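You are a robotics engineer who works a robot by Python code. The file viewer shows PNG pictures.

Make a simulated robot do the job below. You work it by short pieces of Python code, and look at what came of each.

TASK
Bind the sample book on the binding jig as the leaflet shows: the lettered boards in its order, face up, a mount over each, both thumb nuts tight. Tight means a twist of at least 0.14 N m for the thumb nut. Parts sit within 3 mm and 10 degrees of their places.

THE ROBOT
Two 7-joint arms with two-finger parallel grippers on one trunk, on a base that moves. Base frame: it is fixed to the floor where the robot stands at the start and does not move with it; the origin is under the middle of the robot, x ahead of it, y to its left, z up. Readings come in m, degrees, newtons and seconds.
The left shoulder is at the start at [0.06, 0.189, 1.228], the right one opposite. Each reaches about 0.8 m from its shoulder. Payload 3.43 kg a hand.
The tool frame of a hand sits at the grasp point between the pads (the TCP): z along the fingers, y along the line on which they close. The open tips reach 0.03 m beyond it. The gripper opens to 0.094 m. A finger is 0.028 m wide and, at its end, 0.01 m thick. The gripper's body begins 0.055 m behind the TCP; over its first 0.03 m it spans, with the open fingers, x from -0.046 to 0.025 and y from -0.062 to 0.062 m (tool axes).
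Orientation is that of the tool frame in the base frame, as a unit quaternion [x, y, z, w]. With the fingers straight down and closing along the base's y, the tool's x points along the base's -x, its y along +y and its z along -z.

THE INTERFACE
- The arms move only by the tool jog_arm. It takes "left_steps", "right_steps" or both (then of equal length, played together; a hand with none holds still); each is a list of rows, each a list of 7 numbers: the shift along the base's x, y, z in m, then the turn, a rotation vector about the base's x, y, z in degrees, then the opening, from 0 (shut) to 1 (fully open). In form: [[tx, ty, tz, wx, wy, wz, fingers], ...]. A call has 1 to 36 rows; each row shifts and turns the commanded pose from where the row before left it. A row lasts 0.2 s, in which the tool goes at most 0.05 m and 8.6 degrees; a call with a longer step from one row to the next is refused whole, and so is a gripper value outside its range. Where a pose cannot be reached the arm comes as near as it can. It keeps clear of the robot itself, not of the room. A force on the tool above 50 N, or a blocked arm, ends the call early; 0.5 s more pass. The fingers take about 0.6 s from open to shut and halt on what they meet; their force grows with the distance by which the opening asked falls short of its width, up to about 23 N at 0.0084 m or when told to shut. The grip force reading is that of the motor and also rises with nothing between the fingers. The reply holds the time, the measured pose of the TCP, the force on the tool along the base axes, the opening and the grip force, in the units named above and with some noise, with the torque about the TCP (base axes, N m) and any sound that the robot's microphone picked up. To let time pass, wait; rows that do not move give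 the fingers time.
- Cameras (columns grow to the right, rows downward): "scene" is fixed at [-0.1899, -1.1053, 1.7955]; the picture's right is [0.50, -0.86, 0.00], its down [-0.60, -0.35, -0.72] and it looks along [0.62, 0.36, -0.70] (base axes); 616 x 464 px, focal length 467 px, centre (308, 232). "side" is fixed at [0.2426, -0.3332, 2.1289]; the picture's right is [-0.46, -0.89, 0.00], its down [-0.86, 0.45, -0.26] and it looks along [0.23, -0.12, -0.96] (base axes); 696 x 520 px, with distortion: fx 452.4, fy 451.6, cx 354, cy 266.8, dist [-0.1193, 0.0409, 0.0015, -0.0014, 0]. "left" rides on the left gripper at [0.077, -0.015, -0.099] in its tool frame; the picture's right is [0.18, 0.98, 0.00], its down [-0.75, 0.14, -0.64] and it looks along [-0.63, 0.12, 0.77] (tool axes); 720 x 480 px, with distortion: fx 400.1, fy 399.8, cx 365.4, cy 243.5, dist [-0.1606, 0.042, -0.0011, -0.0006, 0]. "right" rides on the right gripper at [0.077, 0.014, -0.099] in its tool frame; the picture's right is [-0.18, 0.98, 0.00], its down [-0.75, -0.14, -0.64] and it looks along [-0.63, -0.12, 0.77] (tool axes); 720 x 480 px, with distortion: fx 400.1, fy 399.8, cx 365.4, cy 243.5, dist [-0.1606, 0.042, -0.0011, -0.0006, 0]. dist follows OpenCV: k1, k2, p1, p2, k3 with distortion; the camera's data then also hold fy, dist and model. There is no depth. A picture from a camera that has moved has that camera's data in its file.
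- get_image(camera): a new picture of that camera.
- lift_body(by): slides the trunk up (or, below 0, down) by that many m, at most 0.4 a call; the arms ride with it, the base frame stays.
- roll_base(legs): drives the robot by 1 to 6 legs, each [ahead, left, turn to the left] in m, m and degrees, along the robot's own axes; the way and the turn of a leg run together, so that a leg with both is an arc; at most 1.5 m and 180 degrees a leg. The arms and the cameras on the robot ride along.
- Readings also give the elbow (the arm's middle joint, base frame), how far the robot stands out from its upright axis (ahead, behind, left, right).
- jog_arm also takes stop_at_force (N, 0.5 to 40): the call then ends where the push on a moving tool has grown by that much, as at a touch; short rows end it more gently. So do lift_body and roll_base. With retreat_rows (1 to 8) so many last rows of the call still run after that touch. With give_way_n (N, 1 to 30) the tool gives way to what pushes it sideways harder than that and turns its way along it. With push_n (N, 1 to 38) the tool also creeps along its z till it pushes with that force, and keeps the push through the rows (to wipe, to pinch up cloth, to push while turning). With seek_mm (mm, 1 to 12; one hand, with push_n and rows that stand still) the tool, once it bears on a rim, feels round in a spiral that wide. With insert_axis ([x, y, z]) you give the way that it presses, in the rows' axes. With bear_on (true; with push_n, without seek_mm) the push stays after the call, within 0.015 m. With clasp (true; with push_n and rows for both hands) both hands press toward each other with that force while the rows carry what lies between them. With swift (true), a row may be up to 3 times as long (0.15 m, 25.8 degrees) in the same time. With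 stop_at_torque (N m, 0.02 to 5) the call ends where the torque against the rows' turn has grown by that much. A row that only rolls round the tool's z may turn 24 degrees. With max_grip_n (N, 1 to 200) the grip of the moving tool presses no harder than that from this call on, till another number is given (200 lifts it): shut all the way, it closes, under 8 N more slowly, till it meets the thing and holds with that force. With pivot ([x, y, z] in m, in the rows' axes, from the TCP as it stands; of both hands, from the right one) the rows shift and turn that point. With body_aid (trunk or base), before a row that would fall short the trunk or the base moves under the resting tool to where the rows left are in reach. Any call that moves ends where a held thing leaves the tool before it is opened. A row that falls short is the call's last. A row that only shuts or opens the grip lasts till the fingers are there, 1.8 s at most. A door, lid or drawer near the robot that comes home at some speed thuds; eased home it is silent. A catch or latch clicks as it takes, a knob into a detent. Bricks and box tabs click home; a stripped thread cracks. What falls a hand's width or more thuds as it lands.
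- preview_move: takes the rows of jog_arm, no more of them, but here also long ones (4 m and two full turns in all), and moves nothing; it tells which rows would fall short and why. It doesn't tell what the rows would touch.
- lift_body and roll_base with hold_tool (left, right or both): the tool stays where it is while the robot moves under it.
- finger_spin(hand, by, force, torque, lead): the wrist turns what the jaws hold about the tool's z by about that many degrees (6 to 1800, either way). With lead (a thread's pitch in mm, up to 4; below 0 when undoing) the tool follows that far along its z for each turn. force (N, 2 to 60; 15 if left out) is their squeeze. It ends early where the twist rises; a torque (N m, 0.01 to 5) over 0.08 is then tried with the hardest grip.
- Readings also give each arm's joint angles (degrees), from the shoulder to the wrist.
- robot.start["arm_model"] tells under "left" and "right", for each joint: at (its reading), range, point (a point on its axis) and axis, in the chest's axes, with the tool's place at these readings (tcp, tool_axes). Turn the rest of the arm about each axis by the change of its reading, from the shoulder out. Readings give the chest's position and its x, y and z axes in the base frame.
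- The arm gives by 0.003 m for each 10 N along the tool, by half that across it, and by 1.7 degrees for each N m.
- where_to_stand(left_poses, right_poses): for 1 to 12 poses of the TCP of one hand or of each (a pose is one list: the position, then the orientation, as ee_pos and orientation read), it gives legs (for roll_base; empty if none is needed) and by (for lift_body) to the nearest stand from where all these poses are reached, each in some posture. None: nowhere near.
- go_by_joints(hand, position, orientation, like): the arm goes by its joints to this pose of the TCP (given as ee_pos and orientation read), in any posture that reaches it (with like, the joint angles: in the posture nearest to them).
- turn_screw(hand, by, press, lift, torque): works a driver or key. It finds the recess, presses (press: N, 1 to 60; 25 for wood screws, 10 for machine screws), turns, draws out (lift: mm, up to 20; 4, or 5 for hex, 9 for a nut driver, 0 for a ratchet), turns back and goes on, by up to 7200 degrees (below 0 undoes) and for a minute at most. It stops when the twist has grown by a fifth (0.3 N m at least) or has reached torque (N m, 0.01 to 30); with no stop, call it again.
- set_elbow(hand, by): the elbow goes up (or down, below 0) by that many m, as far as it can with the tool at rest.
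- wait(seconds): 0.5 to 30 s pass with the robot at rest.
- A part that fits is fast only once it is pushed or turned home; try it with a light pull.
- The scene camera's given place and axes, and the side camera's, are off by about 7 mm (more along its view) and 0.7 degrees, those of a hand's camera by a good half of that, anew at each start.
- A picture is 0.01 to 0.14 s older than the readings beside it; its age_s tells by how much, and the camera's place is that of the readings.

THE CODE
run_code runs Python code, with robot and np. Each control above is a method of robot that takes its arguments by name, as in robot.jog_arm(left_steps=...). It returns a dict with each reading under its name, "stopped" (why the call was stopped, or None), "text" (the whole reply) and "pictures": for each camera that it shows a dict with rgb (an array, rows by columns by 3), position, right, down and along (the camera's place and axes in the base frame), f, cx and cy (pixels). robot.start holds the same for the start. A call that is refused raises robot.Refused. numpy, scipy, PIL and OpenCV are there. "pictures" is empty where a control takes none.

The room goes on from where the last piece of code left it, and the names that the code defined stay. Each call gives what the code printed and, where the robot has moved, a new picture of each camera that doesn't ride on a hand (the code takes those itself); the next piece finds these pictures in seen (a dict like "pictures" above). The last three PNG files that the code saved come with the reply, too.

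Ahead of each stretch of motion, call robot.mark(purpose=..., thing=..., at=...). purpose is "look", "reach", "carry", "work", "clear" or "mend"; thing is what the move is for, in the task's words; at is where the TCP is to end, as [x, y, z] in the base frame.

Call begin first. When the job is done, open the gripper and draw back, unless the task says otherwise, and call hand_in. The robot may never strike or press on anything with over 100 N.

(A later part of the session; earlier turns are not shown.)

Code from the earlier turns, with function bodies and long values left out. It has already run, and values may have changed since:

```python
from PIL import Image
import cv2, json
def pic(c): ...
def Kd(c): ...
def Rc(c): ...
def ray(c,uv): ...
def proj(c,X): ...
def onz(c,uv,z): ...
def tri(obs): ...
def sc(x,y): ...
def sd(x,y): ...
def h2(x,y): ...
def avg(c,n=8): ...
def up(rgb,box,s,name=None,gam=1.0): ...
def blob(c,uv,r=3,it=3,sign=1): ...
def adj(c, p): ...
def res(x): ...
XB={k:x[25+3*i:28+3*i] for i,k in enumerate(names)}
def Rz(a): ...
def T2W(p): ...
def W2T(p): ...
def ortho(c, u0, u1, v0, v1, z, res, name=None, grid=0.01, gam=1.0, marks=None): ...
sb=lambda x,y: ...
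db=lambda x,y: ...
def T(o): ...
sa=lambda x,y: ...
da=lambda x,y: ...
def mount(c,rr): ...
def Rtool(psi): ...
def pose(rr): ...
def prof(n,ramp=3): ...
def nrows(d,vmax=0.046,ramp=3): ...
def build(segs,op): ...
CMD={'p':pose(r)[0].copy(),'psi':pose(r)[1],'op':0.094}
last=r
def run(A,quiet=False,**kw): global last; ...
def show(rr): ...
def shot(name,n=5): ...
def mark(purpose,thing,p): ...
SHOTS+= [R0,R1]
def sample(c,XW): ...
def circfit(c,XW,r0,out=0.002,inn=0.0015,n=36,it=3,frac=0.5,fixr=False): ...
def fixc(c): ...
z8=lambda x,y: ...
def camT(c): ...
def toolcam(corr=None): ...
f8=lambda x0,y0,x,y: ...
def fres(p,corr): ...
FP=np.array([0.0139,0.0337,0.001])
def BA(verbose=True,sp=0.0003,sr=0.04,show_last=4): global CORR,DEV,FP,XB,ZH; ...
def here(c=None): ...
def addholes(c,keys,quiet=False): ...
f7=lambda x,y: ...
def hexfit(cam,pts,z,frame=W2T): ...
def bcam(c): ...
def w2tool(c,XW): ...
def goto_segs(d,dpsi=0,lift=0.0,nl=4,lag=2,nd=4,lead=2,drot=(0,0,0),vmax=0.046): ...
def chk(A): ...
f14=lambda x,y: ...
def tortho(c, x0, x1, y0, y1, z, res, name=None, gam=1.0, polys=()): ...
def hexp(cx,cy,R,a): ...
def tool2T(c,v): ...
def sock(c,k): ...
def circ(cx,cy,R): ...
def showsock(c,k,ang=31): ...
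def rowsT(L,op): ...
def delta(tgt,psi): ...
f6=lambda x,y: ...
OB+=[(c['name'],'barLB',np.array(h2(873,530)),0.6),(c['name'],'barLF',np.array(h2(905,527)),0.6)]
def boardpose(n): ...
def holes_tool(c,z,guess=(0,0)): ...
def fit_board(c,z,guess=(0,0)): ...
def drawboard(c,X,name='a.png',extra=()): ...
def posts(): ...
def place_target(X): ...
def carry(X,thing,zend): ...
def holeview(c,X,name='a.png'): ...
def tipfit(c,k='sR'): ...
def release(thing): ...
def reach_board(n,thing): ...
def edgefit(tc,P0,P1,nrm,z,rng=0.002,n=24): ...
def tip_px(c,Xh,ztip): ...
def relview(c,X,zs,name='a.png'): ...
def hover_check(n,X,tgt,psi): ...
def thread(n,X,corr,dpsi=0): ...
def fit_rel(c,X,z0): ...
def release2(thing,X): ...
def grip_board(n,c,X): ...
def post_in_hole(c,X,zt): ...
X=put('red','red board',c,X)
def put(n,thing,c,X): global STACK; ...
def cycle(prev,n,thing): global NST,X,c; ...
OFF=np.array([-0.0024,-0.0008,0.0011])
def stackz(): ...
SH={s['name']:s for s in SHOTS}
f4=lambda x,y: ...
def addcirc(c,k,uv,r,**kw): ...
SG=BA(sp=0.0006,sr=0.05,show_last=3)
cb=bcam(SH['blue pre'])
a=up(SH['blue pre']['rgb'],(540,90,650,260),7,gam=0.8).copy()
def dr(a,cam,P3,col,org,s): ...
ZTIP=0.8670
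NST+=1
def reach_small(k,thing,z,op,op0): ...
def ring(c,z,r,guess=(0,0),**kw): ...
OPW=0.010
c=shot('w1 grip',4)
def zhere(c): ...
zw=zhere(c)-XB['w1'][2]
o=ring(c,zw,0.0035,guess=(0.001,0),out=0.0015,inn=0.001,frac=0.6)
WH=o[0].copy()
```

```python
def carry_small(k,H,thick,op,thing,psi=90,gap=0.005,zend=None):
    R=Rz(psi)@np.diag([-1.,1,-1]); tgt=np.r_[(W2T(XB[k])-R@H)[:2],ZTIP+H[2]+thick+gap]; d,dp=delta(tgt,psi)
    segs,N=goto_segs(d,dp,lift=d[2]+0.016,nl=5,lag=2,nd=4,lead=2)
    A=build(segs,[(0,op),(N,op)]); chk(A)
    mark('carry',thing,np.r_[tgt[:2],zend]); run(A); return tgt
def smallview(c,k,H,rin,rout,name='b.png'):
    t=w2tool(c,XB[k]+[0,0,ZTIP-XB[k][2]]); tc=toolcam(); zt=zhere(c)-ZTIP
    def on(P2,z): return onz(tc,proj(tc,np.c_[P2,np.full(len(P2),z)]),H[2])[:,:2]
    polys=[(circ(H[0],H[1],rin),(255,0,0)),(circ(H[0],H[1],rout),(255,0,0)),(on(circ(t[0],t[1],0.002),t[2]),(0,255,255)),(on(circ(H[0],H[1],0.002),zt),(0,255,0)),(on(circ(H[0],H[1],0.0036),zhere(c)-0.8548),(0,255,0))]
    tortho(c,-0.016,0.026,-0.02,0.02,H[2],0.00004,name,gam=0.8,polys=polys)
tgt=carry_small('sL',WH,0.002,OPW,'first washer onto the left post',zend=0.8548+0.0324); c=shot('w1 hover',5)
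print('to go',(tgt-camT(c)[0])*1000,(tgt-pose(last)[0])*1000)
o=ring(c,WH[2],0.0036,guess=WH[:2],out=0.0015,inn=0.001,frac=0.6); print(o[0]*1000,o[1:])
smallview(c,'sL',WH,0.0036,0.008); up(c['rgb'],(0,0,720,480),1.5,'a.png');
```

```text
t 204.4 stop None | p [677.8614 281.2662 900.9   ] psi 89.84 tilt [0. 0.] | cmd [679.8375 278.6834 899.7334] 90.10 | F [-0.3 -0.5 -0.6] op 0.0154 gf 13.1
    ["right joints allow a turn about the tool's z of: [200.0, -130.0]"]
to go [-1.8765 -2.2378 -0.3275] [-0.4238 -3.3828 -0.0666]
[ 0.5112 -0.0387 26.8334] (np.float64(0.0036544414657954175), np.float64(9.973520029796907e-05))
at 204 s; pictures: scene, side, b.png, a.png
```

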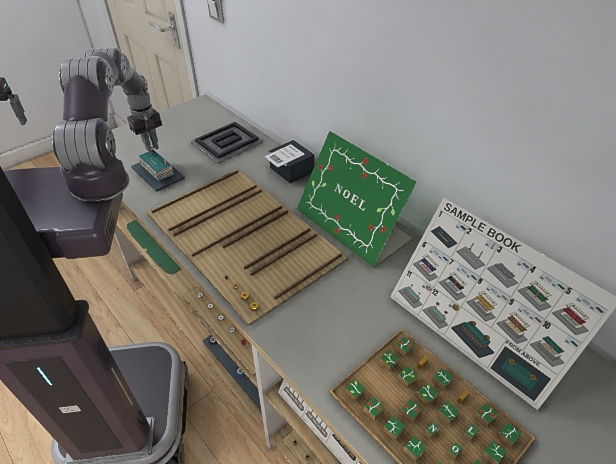

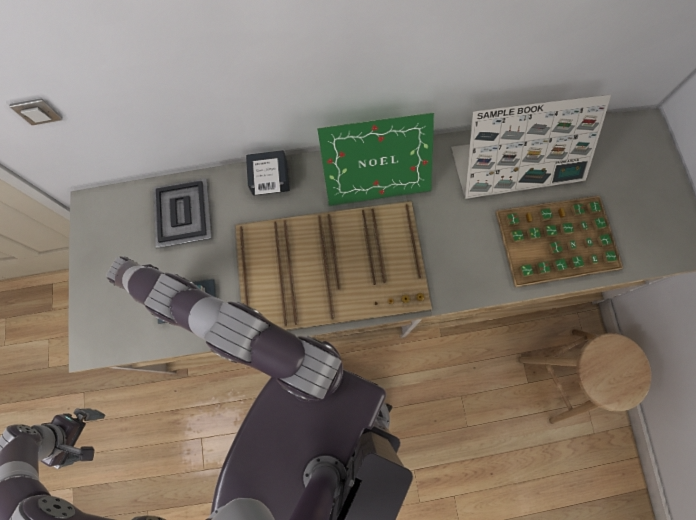

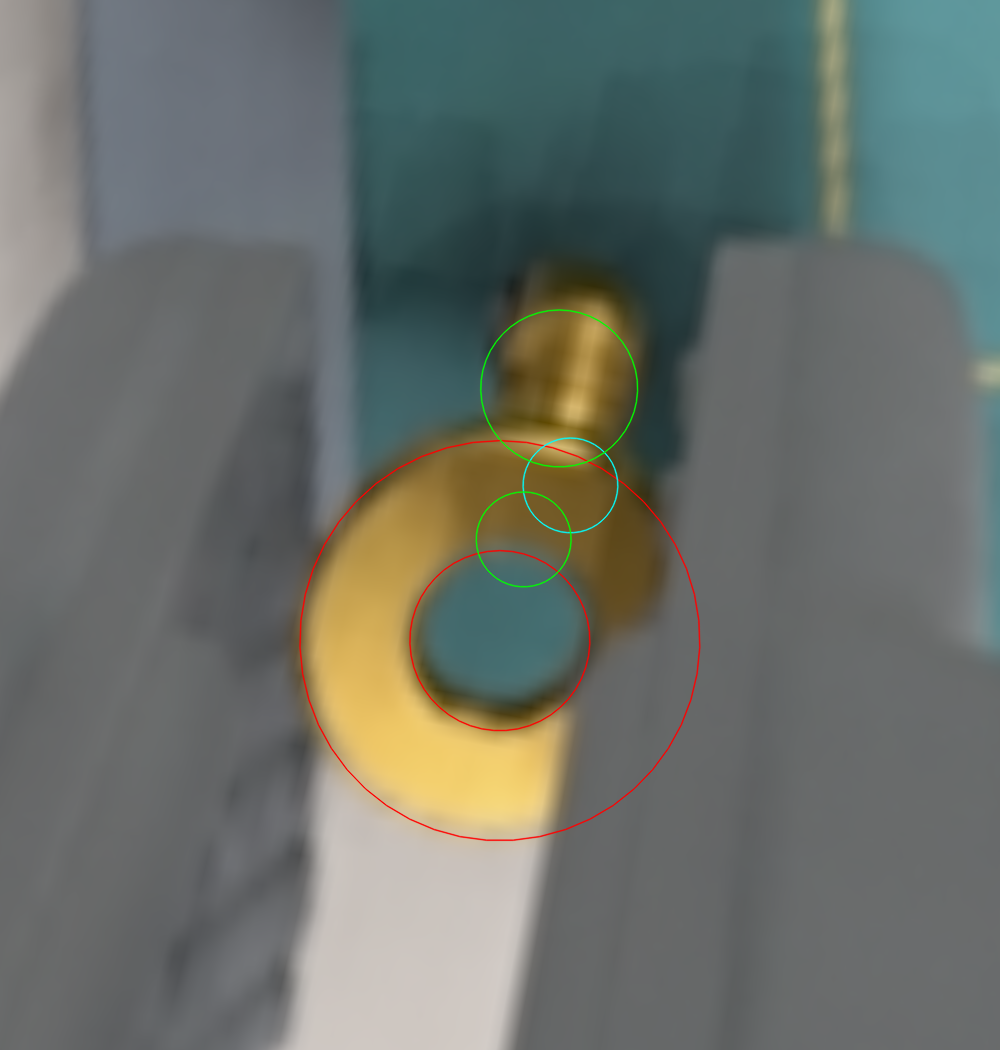

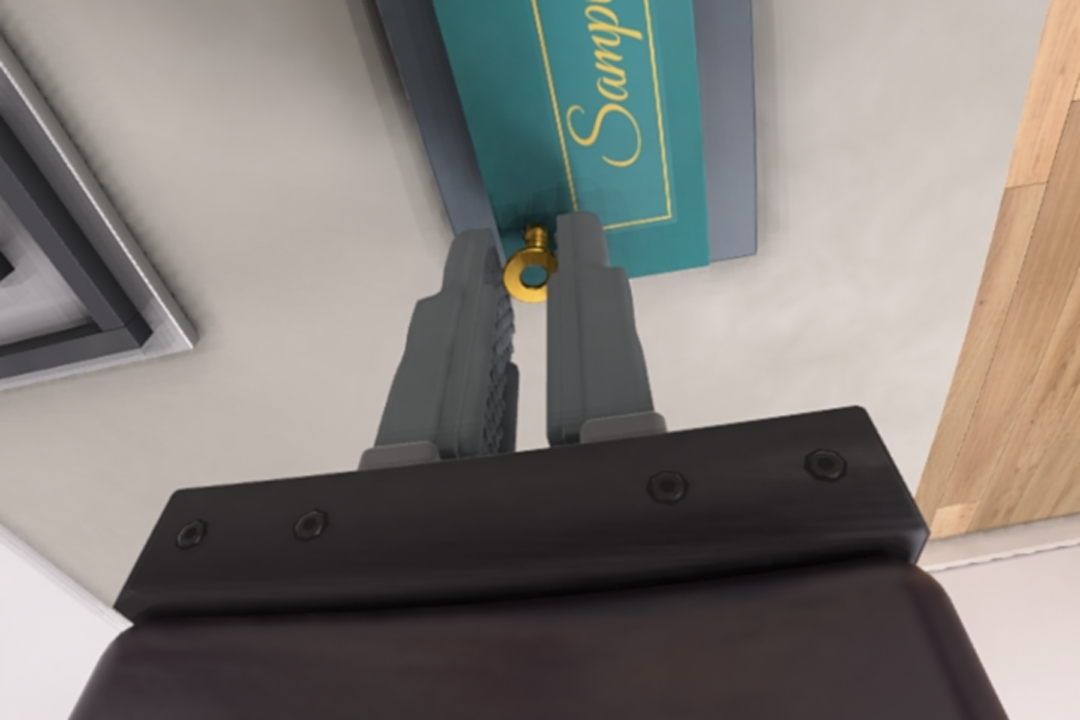

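```python
WH[0]=0.00045
run(rowsT([(-0.7,-2.0,-2.2),(0,0,0),(0,0,0)],OPW)); c=shot('w1 hover2',5)
print('to go',(tgt-camT(c)[0])*1000,(tgt-pose(last)[0])*1000)
smallview(c,'sL',WH,0.0036,0.008)
```

```text
t 205.1 stop None | p [678.281  278.0175 899.4   ] psi 89.84 tilt [0. 0.] | cmd [679.1375 276.6834 897.5334] 90.10 | F [0.  0.9 0. ] op 0.0154 gf 13.5
    ["right joints allow a turn about the tool's z of: [200.0, -130.0]"]
to go [-1.3107  0.8008  2.7464] [-0.8435 -0.1342  1.4334]
at 205 s; pictures: scene, side, b.png
```

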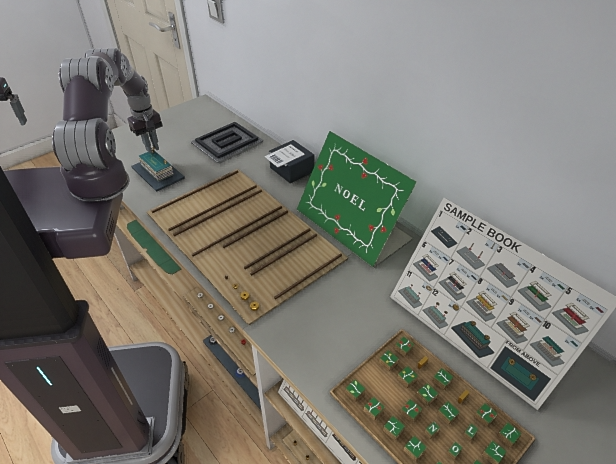

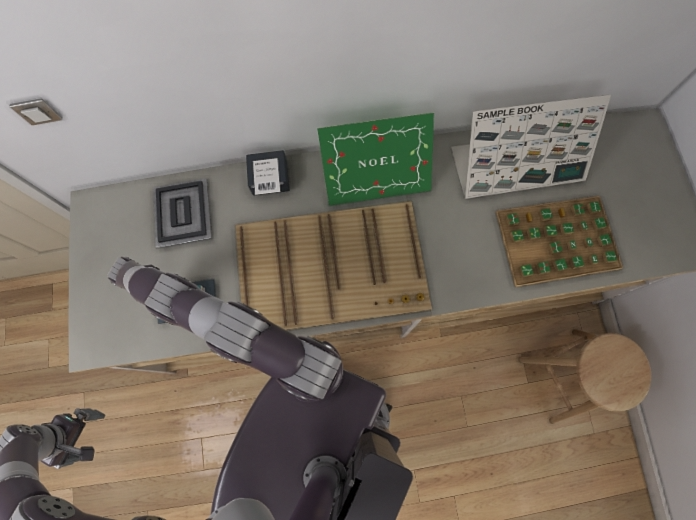

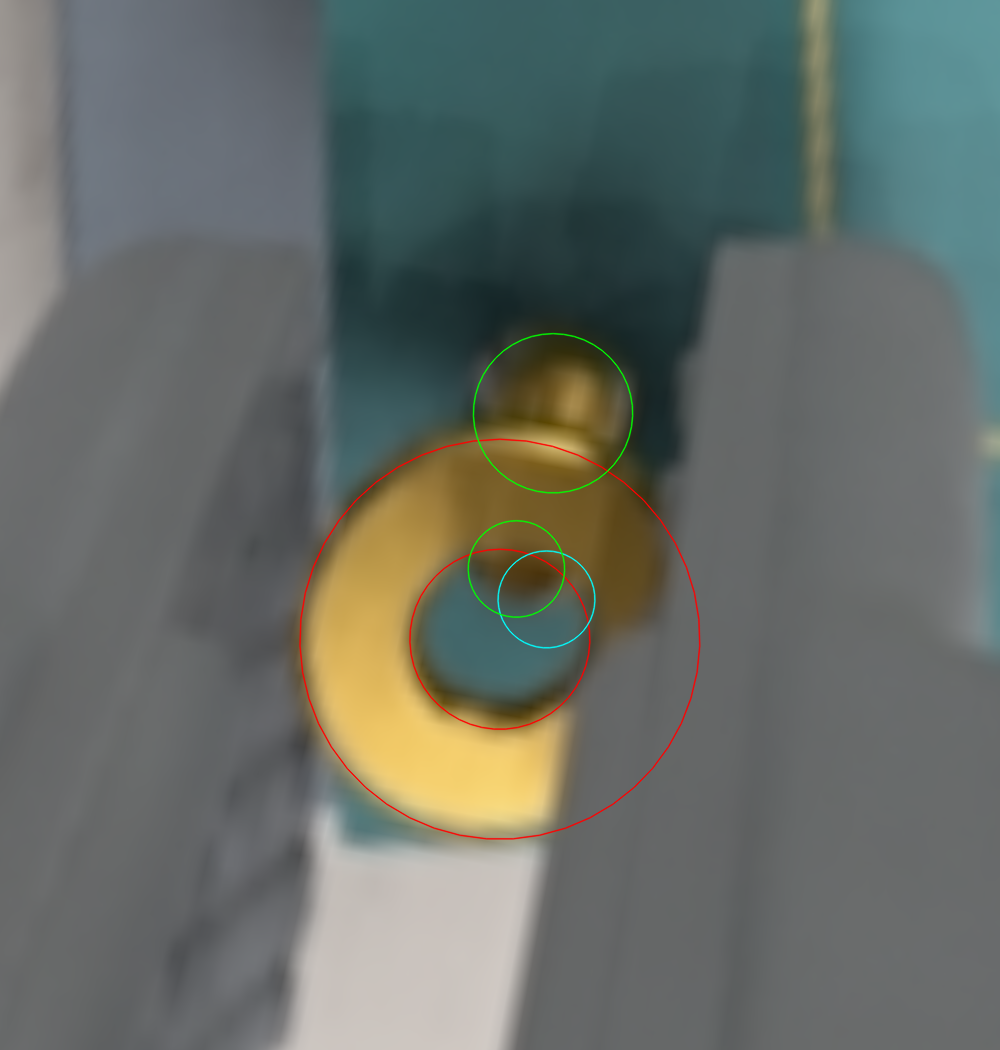

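```python
run(rowsT([(-0.35,-0.6,-1.5),(0,0,-1.5),(0,0,-2),(0,0,-3),(0,0,-3.5)],OPW),stop_at_force=3); c=shot('w1 down',5)
print(camT(c)[0]*1000); smallview(c,'sL',WH,0.0036,0.008)
```

```text
t 206.5 stop None | p [678.0997 277.634  887.8   ] psi 89.84 tilt [0. 0.] | cmd [678.7875 276.0834 886.0334] 90.10 | F [0.3 0.5 0.3] op 0.0154 gf 13.3
    ["right joints allow a turn about the tool's z of: [200.0, -130.0]"]
[677.9267 276.7928 886.4757]
at 207 s; pictures: scene, side, b.png
```

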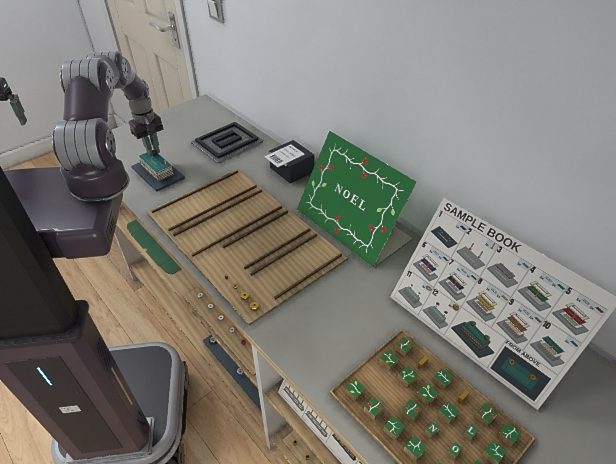

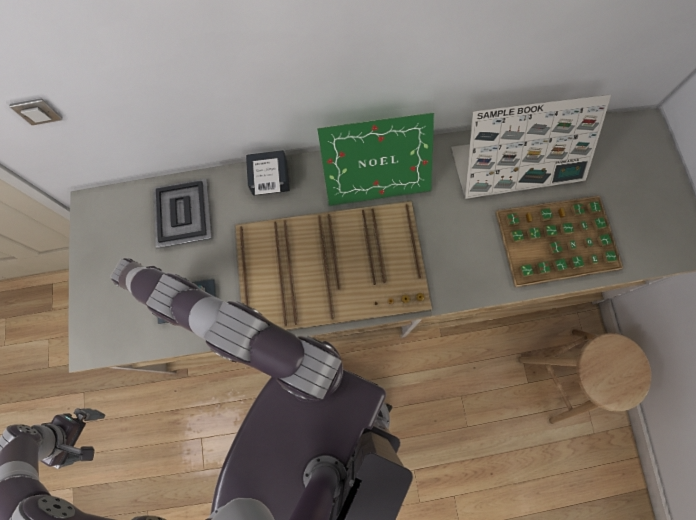

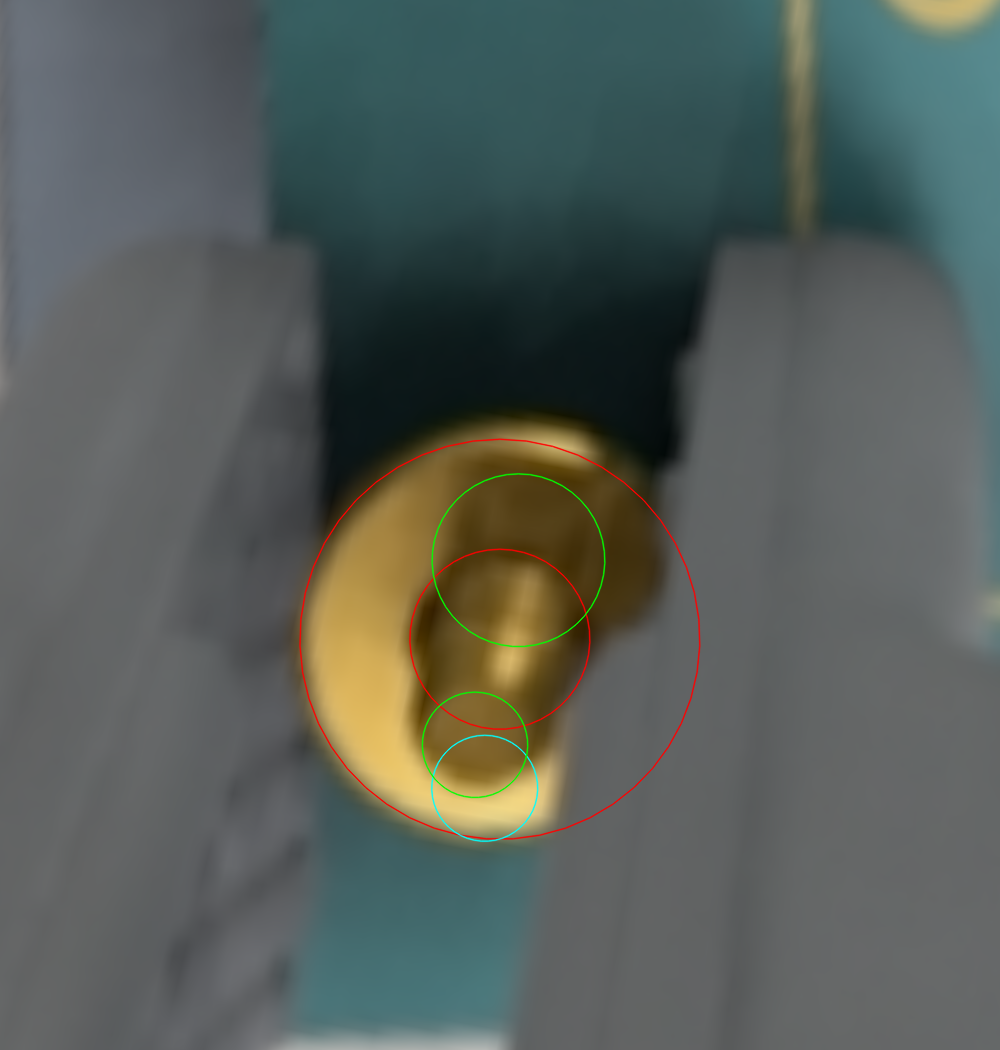

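```python
print(last['robot x, y, heading'],last['chest position'],last['right_joint angles'])
def release_small(thing,op):
    mark('clear',thing,W2T(last['right_ee_pos'])+[0,0,0.025])
    run(rowsT([(0,0,0)],op)); return shot(thing+' rel',4)
cr=release_small('first washer',0.026); up(cr['rgb'],(270,110,450,260),6,'a.png',gam=0.8)
OFF=np.array([-0.0012,0.0002,0.0011])
c=reach_small('w2','second washer',0.8427,0.027,0.026)
zw=zhere(c)-XB['w2'][2]; o=ring(c,zw,0.0036,out=0.002,inn=0.002,frac=0.6); o=ring(c,zw,0.0036,guess=o[0][:2],out=0.001,inn=0.001,frac=0.6); print(o[0]*1000,o[1:]); print(w2tool(c,XB['w2'])*1000)
tortho(c,-0.02,0.02,-0.025,0.025,zw,0.00006,'b.png',gam=0.8,polys=[(circ(o[0][0],o[0][1],o[1]),(255,0,0)),(circ(o[0][0],o[0][1],0.008),(255,0,0))]);
```

```text
[0.1538, -0.1581, 37.6] [0.1558, -0.1572, 1.2289] [1.1, 61.6, 32.7, 40.2, -0.1, 45.3, -33.8]
t 207.1 stop None | p [677.9719 277.6944 887.9   ] psi 89.84 tilt [ 0.09 -0.07] | cmd [678.7875 276.0834 886.0334] 90.10 | F [-0.2 -0.2  0.4] op 0.0263 gf 0.2
    ["right joints allow a turn about the tool's z of: [200.0, -130.0]"]
t 212.0 stop None | p [ 571.8236 -372.7583  843.2   ] psi 89.84 tilt [-0.09  0.07] | cmd [ 573.454  -372.6383  841.6   ] 90.10 | F [ 0.5 -0.   0.1] op 0.0263 gf 0.0
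    ["right joints allow a turn about the tool's z of: [360.0, -190.0]"]
[-0.7064 -1.1947 27.3366] (np.float64(0.00364918411226907), np.float64(9.336164008969363e-06))
[-1.1116 -0.4494 26.4493]
at 212 s; pictures: scene, side, a.png, b.png
```

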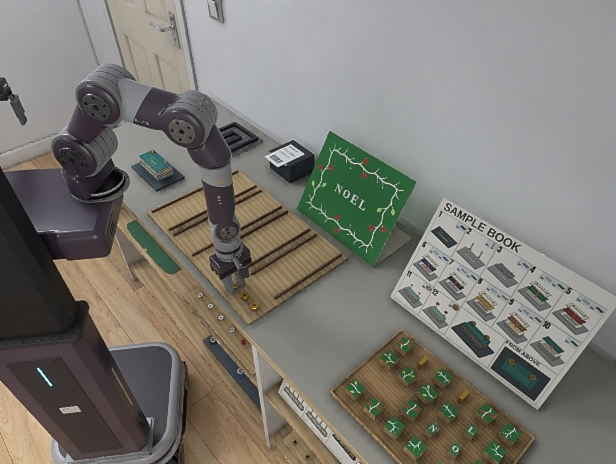

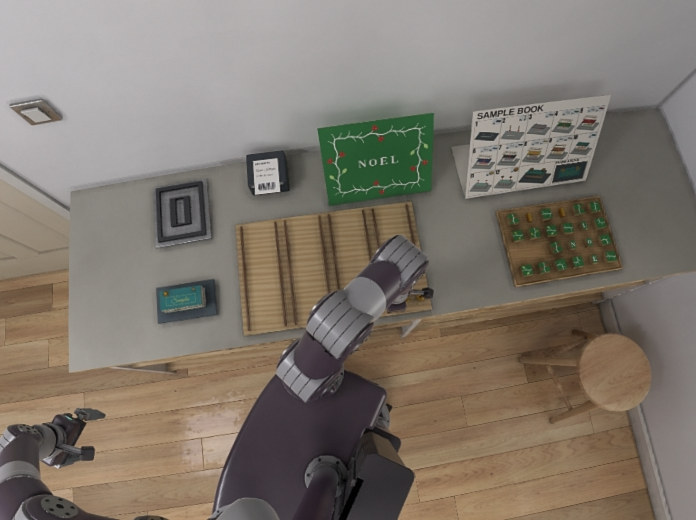

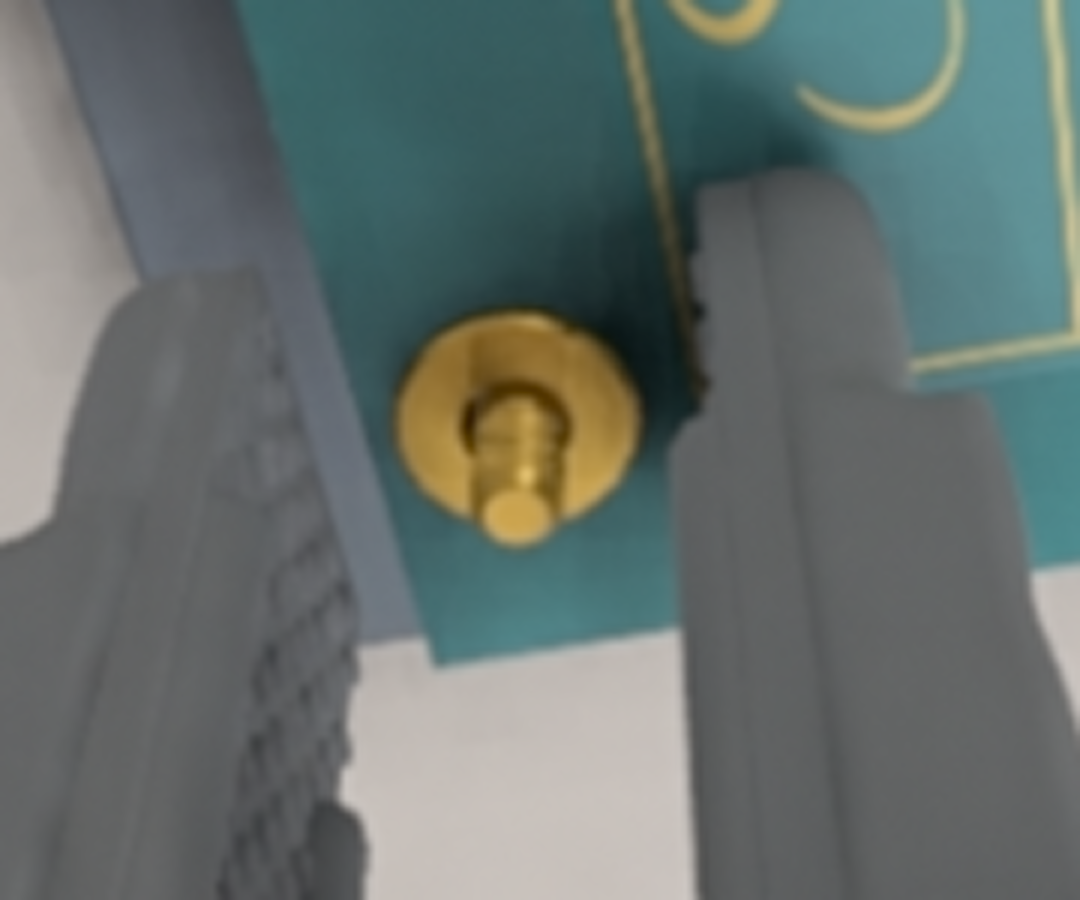

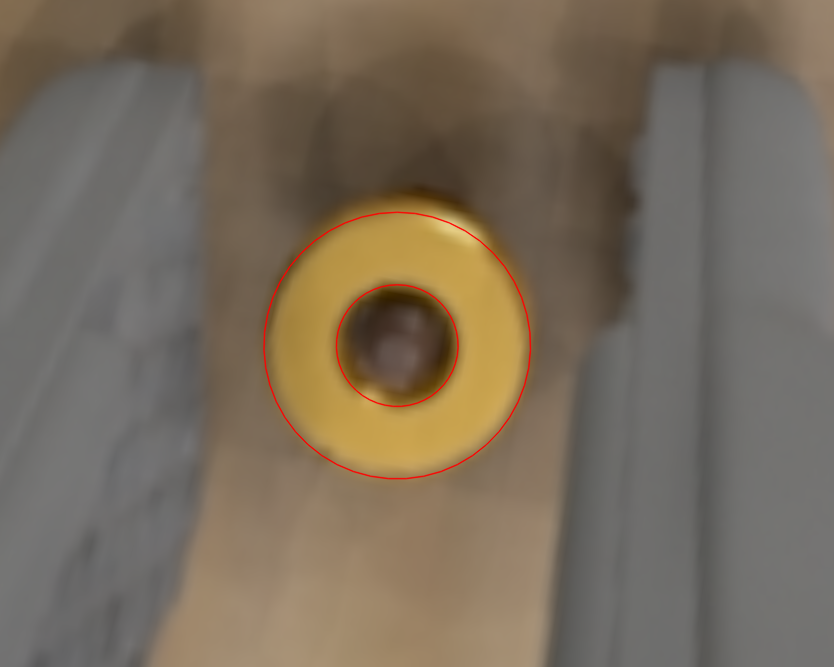

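```python
run(np.vstack([rowsT([(0.8,0.3,0)],0.022),rowsT([(0,0,0)],OPW)])); c=shot('w2 grip',4)
assert 0.0145<last['right_opening']<0.0165
zw=(zhere(c)-XB['w2'][2]+zw)/2; o=ring(c,zw,0.0036,guess=(-0.0005,0),out=0.0015,inn=0.001,frac=0.6); print(o[0]*1000,o[1:]); WH=o[0].copy()
OFF=np.array([-0.0015,0.0003,0.0011])
tgt=carry_small('sR',WH,0.002,OPW,'second washer onto the right post',gap=0.004,zend=0.8548+0.0324); c=shot('w2 hover',5)
print('to go',(tgt-camT(c)[0])*1000,(tgt-pose(last)[0])*1000)
o=ring(c,WH[2],0.0036,guess=WH[:2],out=0.0015,inn=0.001,frac=0.6); print(o[0]*1000,o[1:])
smallview(c,'sR',WH,0.0036,0.008)
```

```text
t 213.4 stop None | p [ 572.7511 -371.7889  843.5   ] psi 89.91 tilt [-0.25  0.04] | cmd [ 574.254  -372.3383  841.6   ] 90.10 | F [-0.1  0.7 -0.4] op 0.0151 gf 13.2
    ["right joints allow a turn about the tool's z of: [360.0, -190.0]"]
[-0.963  -0.3552 27.511 ] (np.float64(0.0036217832014137637), np.float64(0.0001022046761009665))
t 217.6 stop None | p [678.5376 193.3484 901.8   ] psi 89.91 tilt [0. 0.] | cmd [680.1257 192.1399 899.411 ] 90.10 | F [ 0.4 -0.6 -0.7] op 0.0151 gf 13.7
    ["right joints allow a turn about the tool's z of: [210.0, -130.0]"]
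to go [ 0.6908 -0.0976 -1.2317] [ 0.0881 -0.9084 -1.289 ]
[-0.7898  0.0659 27.511 ] (np.float64(0.003536633884937844), np.float64(0.00016383416463793639))
at 218 s; pictures: scene, side, b.png
```

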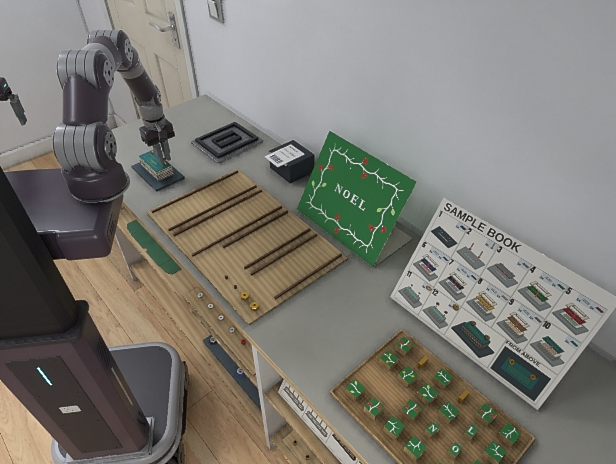

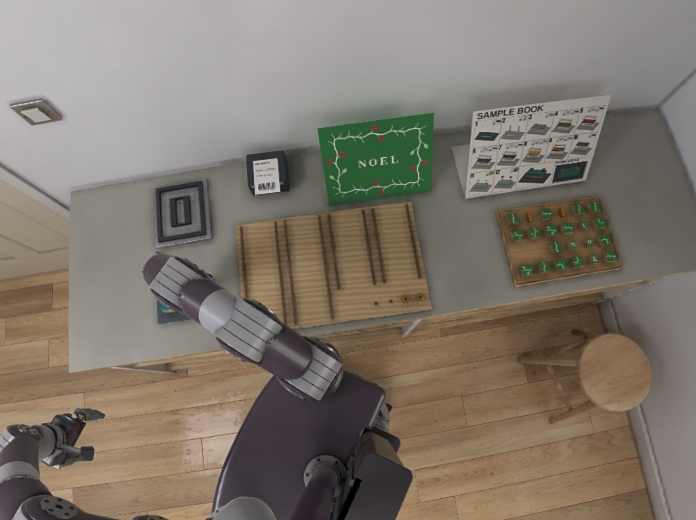

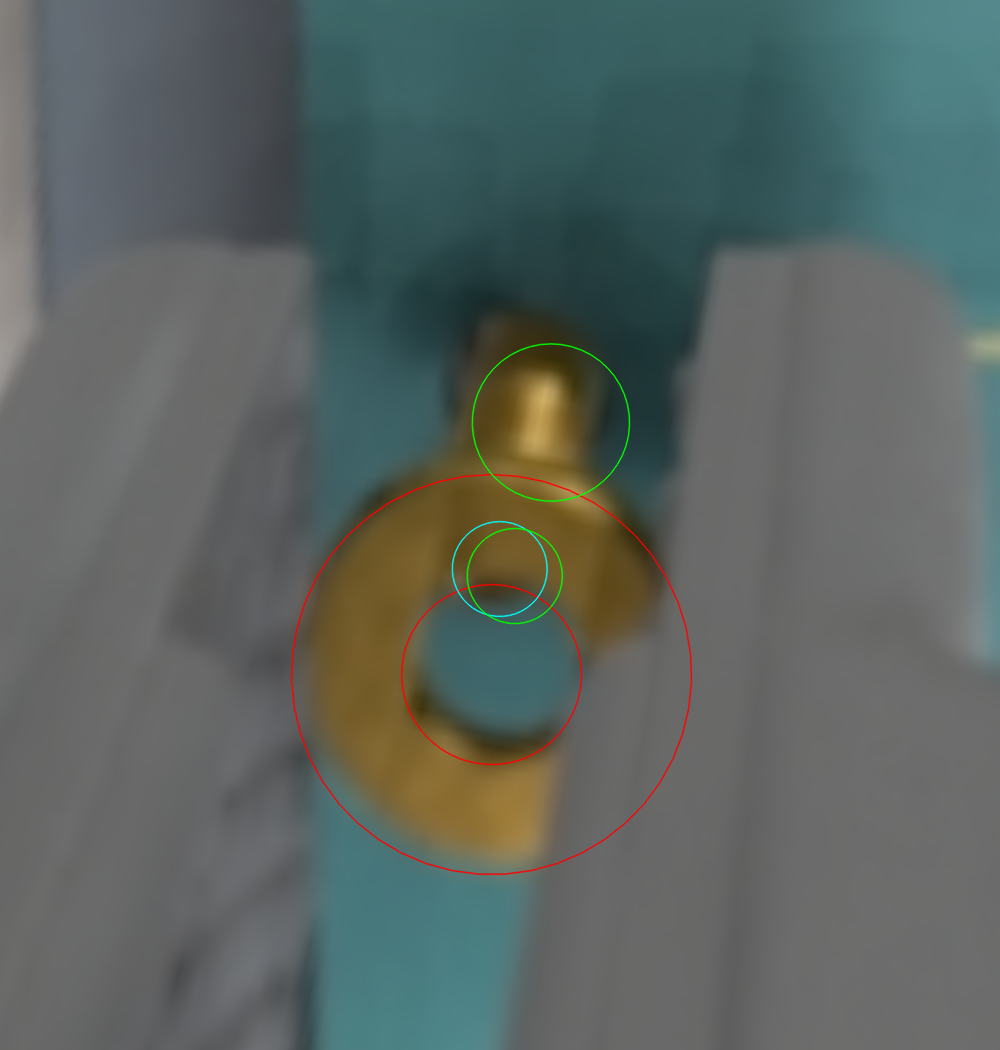

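```python
SH={s['name']:s for s in SHOTS}
ims=[]
for n in('w1 hover2','w2 grip','w2 hover'):
    ims.append(tortho(SH[n],-0.011,0.012,-0.011,0.011,0.0275,0.000045,gam=0.6,polys=[(circ(-0.0007 if n[1]=='2' else 0.0002,0,r_),(255,0,0)) for r_ in(0.0036,0.008)]))
Image.fromarray(np.hstack(ims)).save('a.png')
up(c['rgb'],(270,110,450,260),6,'b.png',gam=0.7);
```

```text
at 218 s; pictures: a.png, b.png
```

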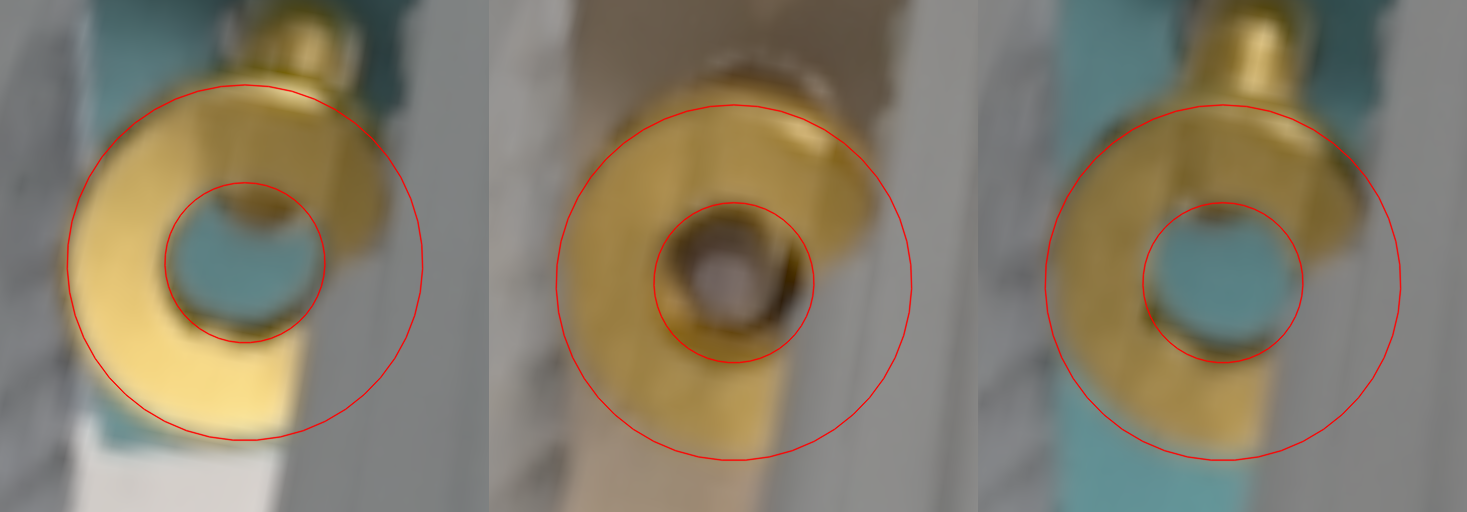

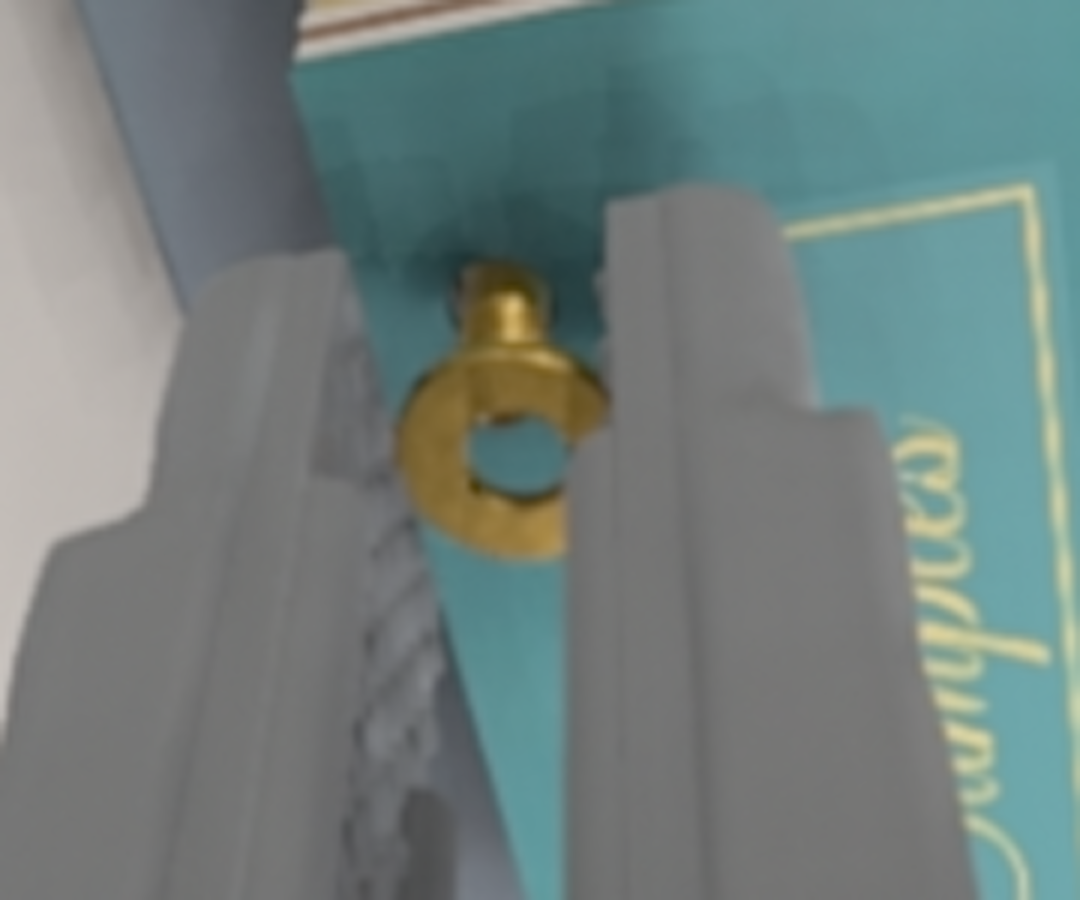

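```python
WH=np.array([-0.00035,0.0001,0.0267])
run(rowsT([(1.2,-0.5,-2.0),(0,0,0),(0,0,0)],OPW)); c=shot('w2 hover2',5)
print(camT(c)[0]*1000,zhere(c))
smallview(c,'sR',WH,0.0036,0.008)
```

```text
t 218.2 stop None | p [678.9956 192.6626 899.6   ] psi 89.91 tilt [0. 0.] | cmd [681.3257 191.6399 897.411 ] 90.10 | F [-0.6  0.7 -0.6] op 0.0151 gf 13.9
    ["right joints allow a turn about the tool's z of: [210.0, -130.0]"]
[678.4073 192.1704 897.4719] 0.8985276306131355
at 218 s; pictures: scene, side, b.png
```

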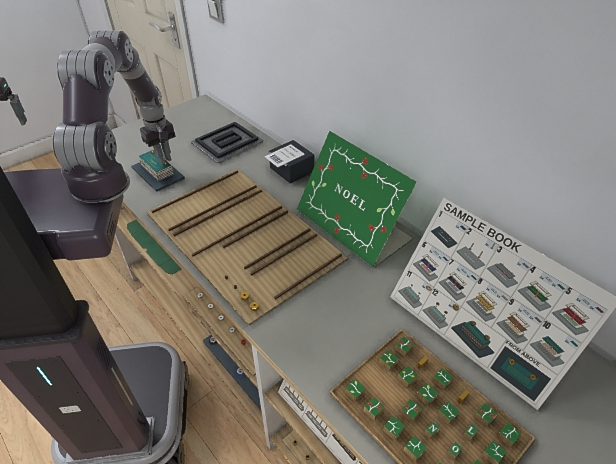

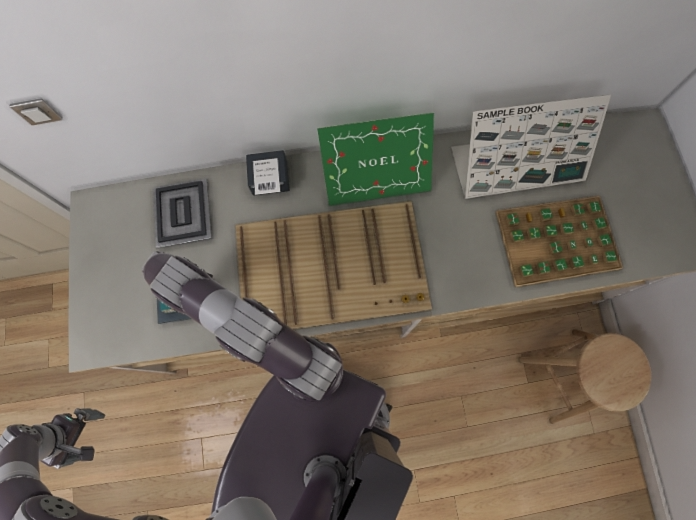

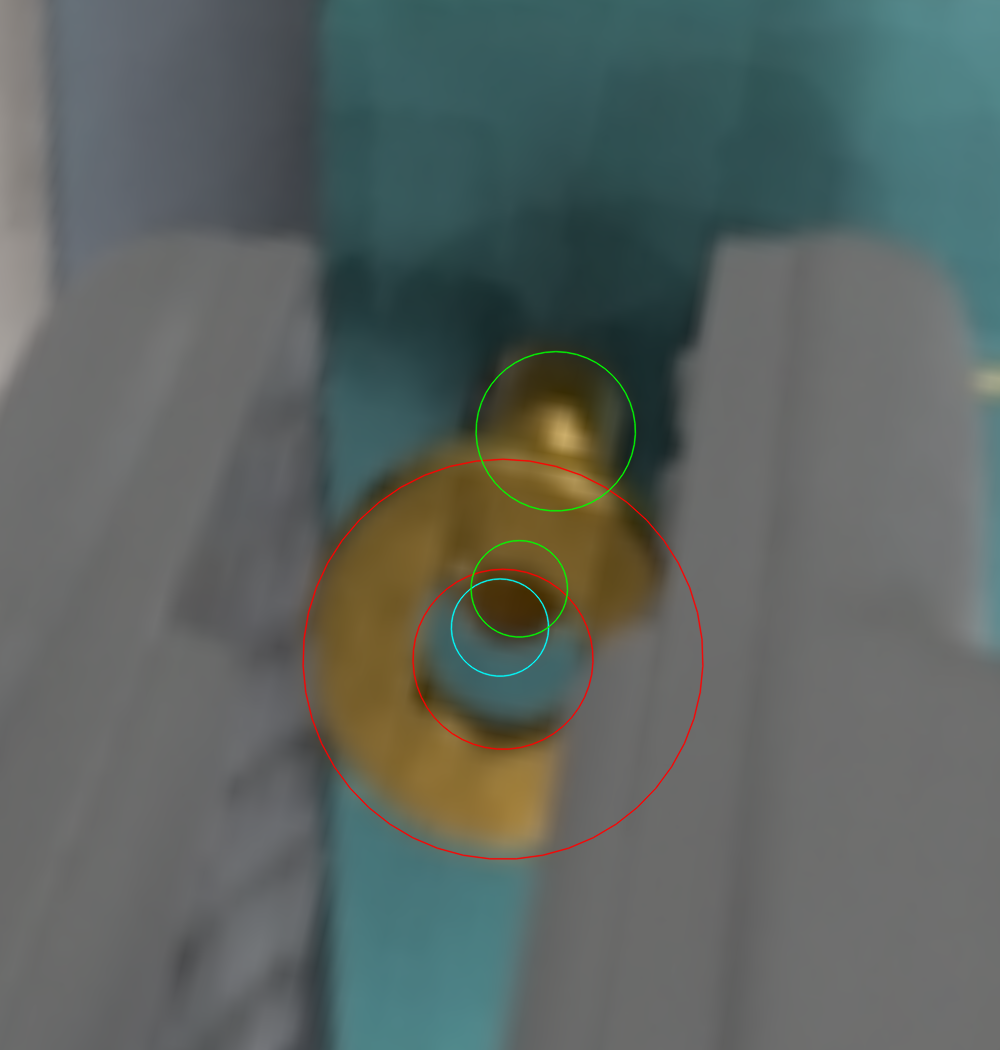

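```python
run(rowsT([(0.15,-0.1,-1.5),(0,0,-1.5),(0,0,-2),(0,0,-3),(0,0,-3.2)],OPW),stop_at_force=3); c=shot('w2 down',5)
print(camT(c)[0]*1000); smallview(c,'sR',WH,0.0036,0.008)
```

```text
t 219.6 stop None | p [679.9033 193.0939 887.6   ] psi 89.91 tilt [0. 0.] | cmd [681.4757 191.5399 886.211 ] 90.10 | F [ 0.  -0.7  0.1] op 0.0151 gf 13.7
    ["right joints allow a turn about the tool's z of: [210.0, -130.0]"]
[679.9112 192.5214 886.9013]
at 220 s; pictures: scene, side, b.png
```

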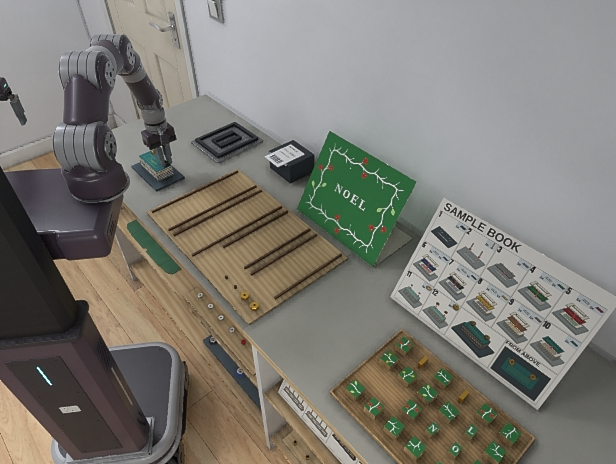

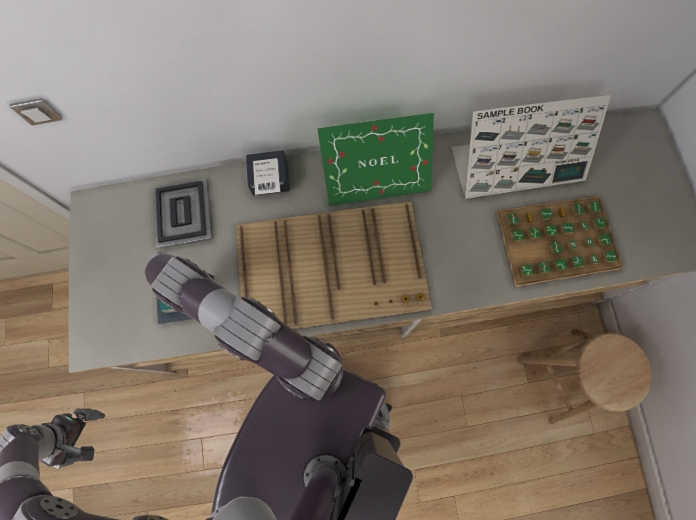

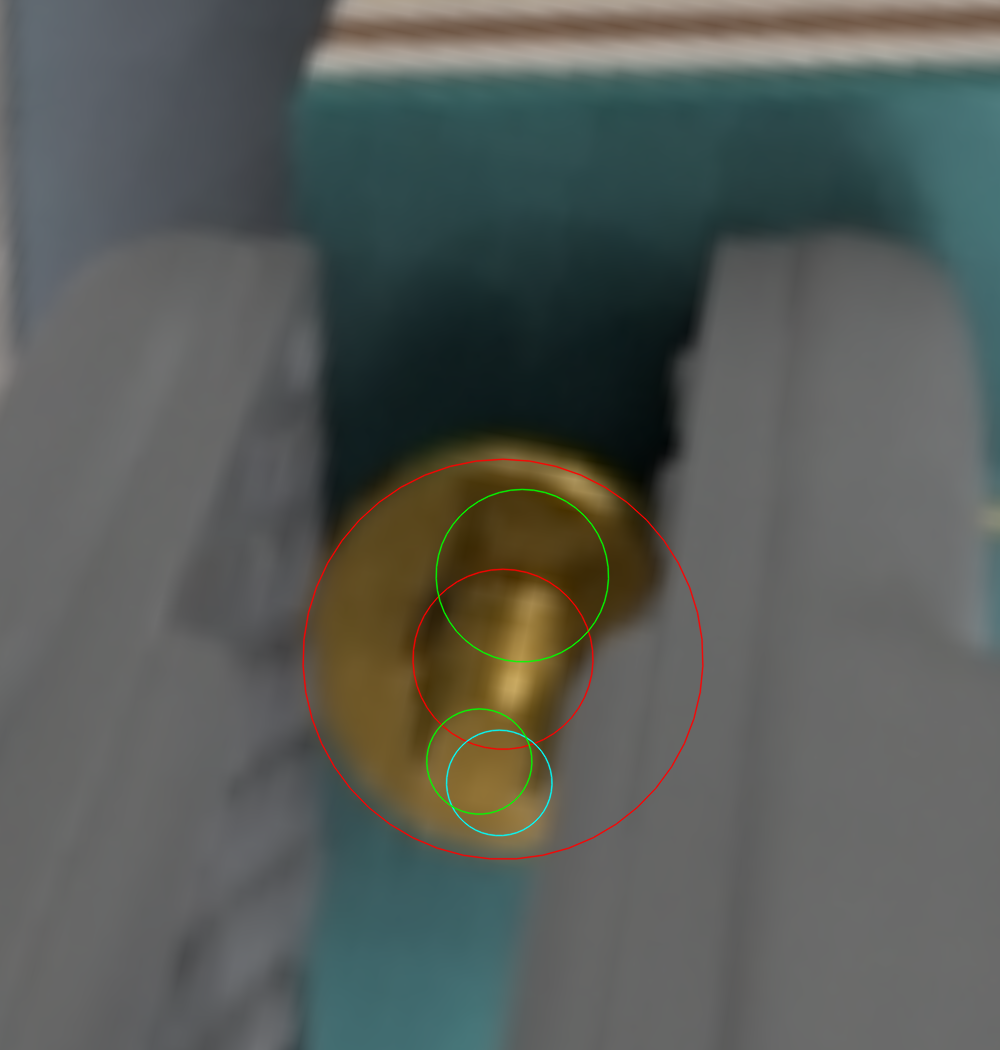

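```python
cr2=release_small('second washer',0.027); up(cr2['rgb'],(270,110,450,260),6,'a.png',gam=0.8)
c=reach_small('nut1','first thumb nut',0.8410,0.034,0.027)
zn=zhere(c)-XB['nut1'][2]; o=ring(c,zn,0.0036,out=0.002,inn=0.002,frac=0.6); o=ring(c,zn,0.0036,guess=o[0][:2],out=0.001,inn=0.001,frac=0.6); print(o[0]*1000,o[1:]); print(w2tool(c,XB['nut1'])*1000)
tortho(c,-0.02,0.024,-0.025,0.025,zn,0.00006,'b.png',gam=0.8,polys=[(circ(o[0][0],o[0][1],o[1]),(255,0,0)),(circ(o[0][0],o[0][1],0.011),(255,0,0))]);
def unroll(cam,base,ztop,R=0.003):
    zs=np.arange(ztop+0.001,ztop-0.016,-0.00003); v=np.array(cam['position'])-base; a0=np.arctan2(v[1],v[0]); an=a0+np.linspace(-1.3,1.3,260)
    AN,Z=np.meshgrid(an,zs); Q=np.c_[base[0]+R*np.cos(AN.ravel()),base[1]+R*np.sin(AN.ravel()),Z.ravel()]
    a=np.clip(sample(cam,Q).reshape(Z.shape+(3,)),0,255).astype(np.uint8).copy()
    for k in range(0,16): y=int((0.001+k*0.001)/0.00003); cv2.line(a,(0,y),(10 if k%5 else 25,y),(255,0,0),1)
    return a
ims=[unroll(bcam(SH['p2 pre']),XB['p2tip'],XB['p2tip'][2])]
for s_ in (SH['green board rel'],SH['grey back cover rel'],SH['first mount rel']):
    ims.append(unroll(fixc(s_),XB['sR'],ZTIP))
ims.append(unroll(fixc(cr2),XB['sR'],ZTIP))
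Image.fromarray(np.hstack(ims)).save('c.png')
```

```text
t 220.2 stop None | p [679.9371 192.9997 887.7   ] psi 89.91 tilt [0. 0.] | cmd [681.4757 191.5399 886.211 ] 90.10 | F [-0.1 -0.7  0.3] op 0.0271 gf 0.0
    ["right joints allow a turn about the tool's z of: [210.0, -130.0]"]
t 225.1 stop None | p [ 572.0396 -415.4863  841.    ] psi 90.07 tilt [-0.19  0.13] | cmd [ 573.5592 -416.7423  839.9   ] 90.10 | F [0.3 0.3 0.7] op 0.0342 gf 0.1
    ["right joints allow a turn about the tool's z of: [360.0, -20.0]"]
[-0.9614 -0.95   22.8988] (np.float64(0.0035621233638887103), np.float64(3.357517738343703e-05))
[-0.5212  0.5317 22.5269]
at 225 s; pictures: scene, side, a.png, b.png, c.png
```

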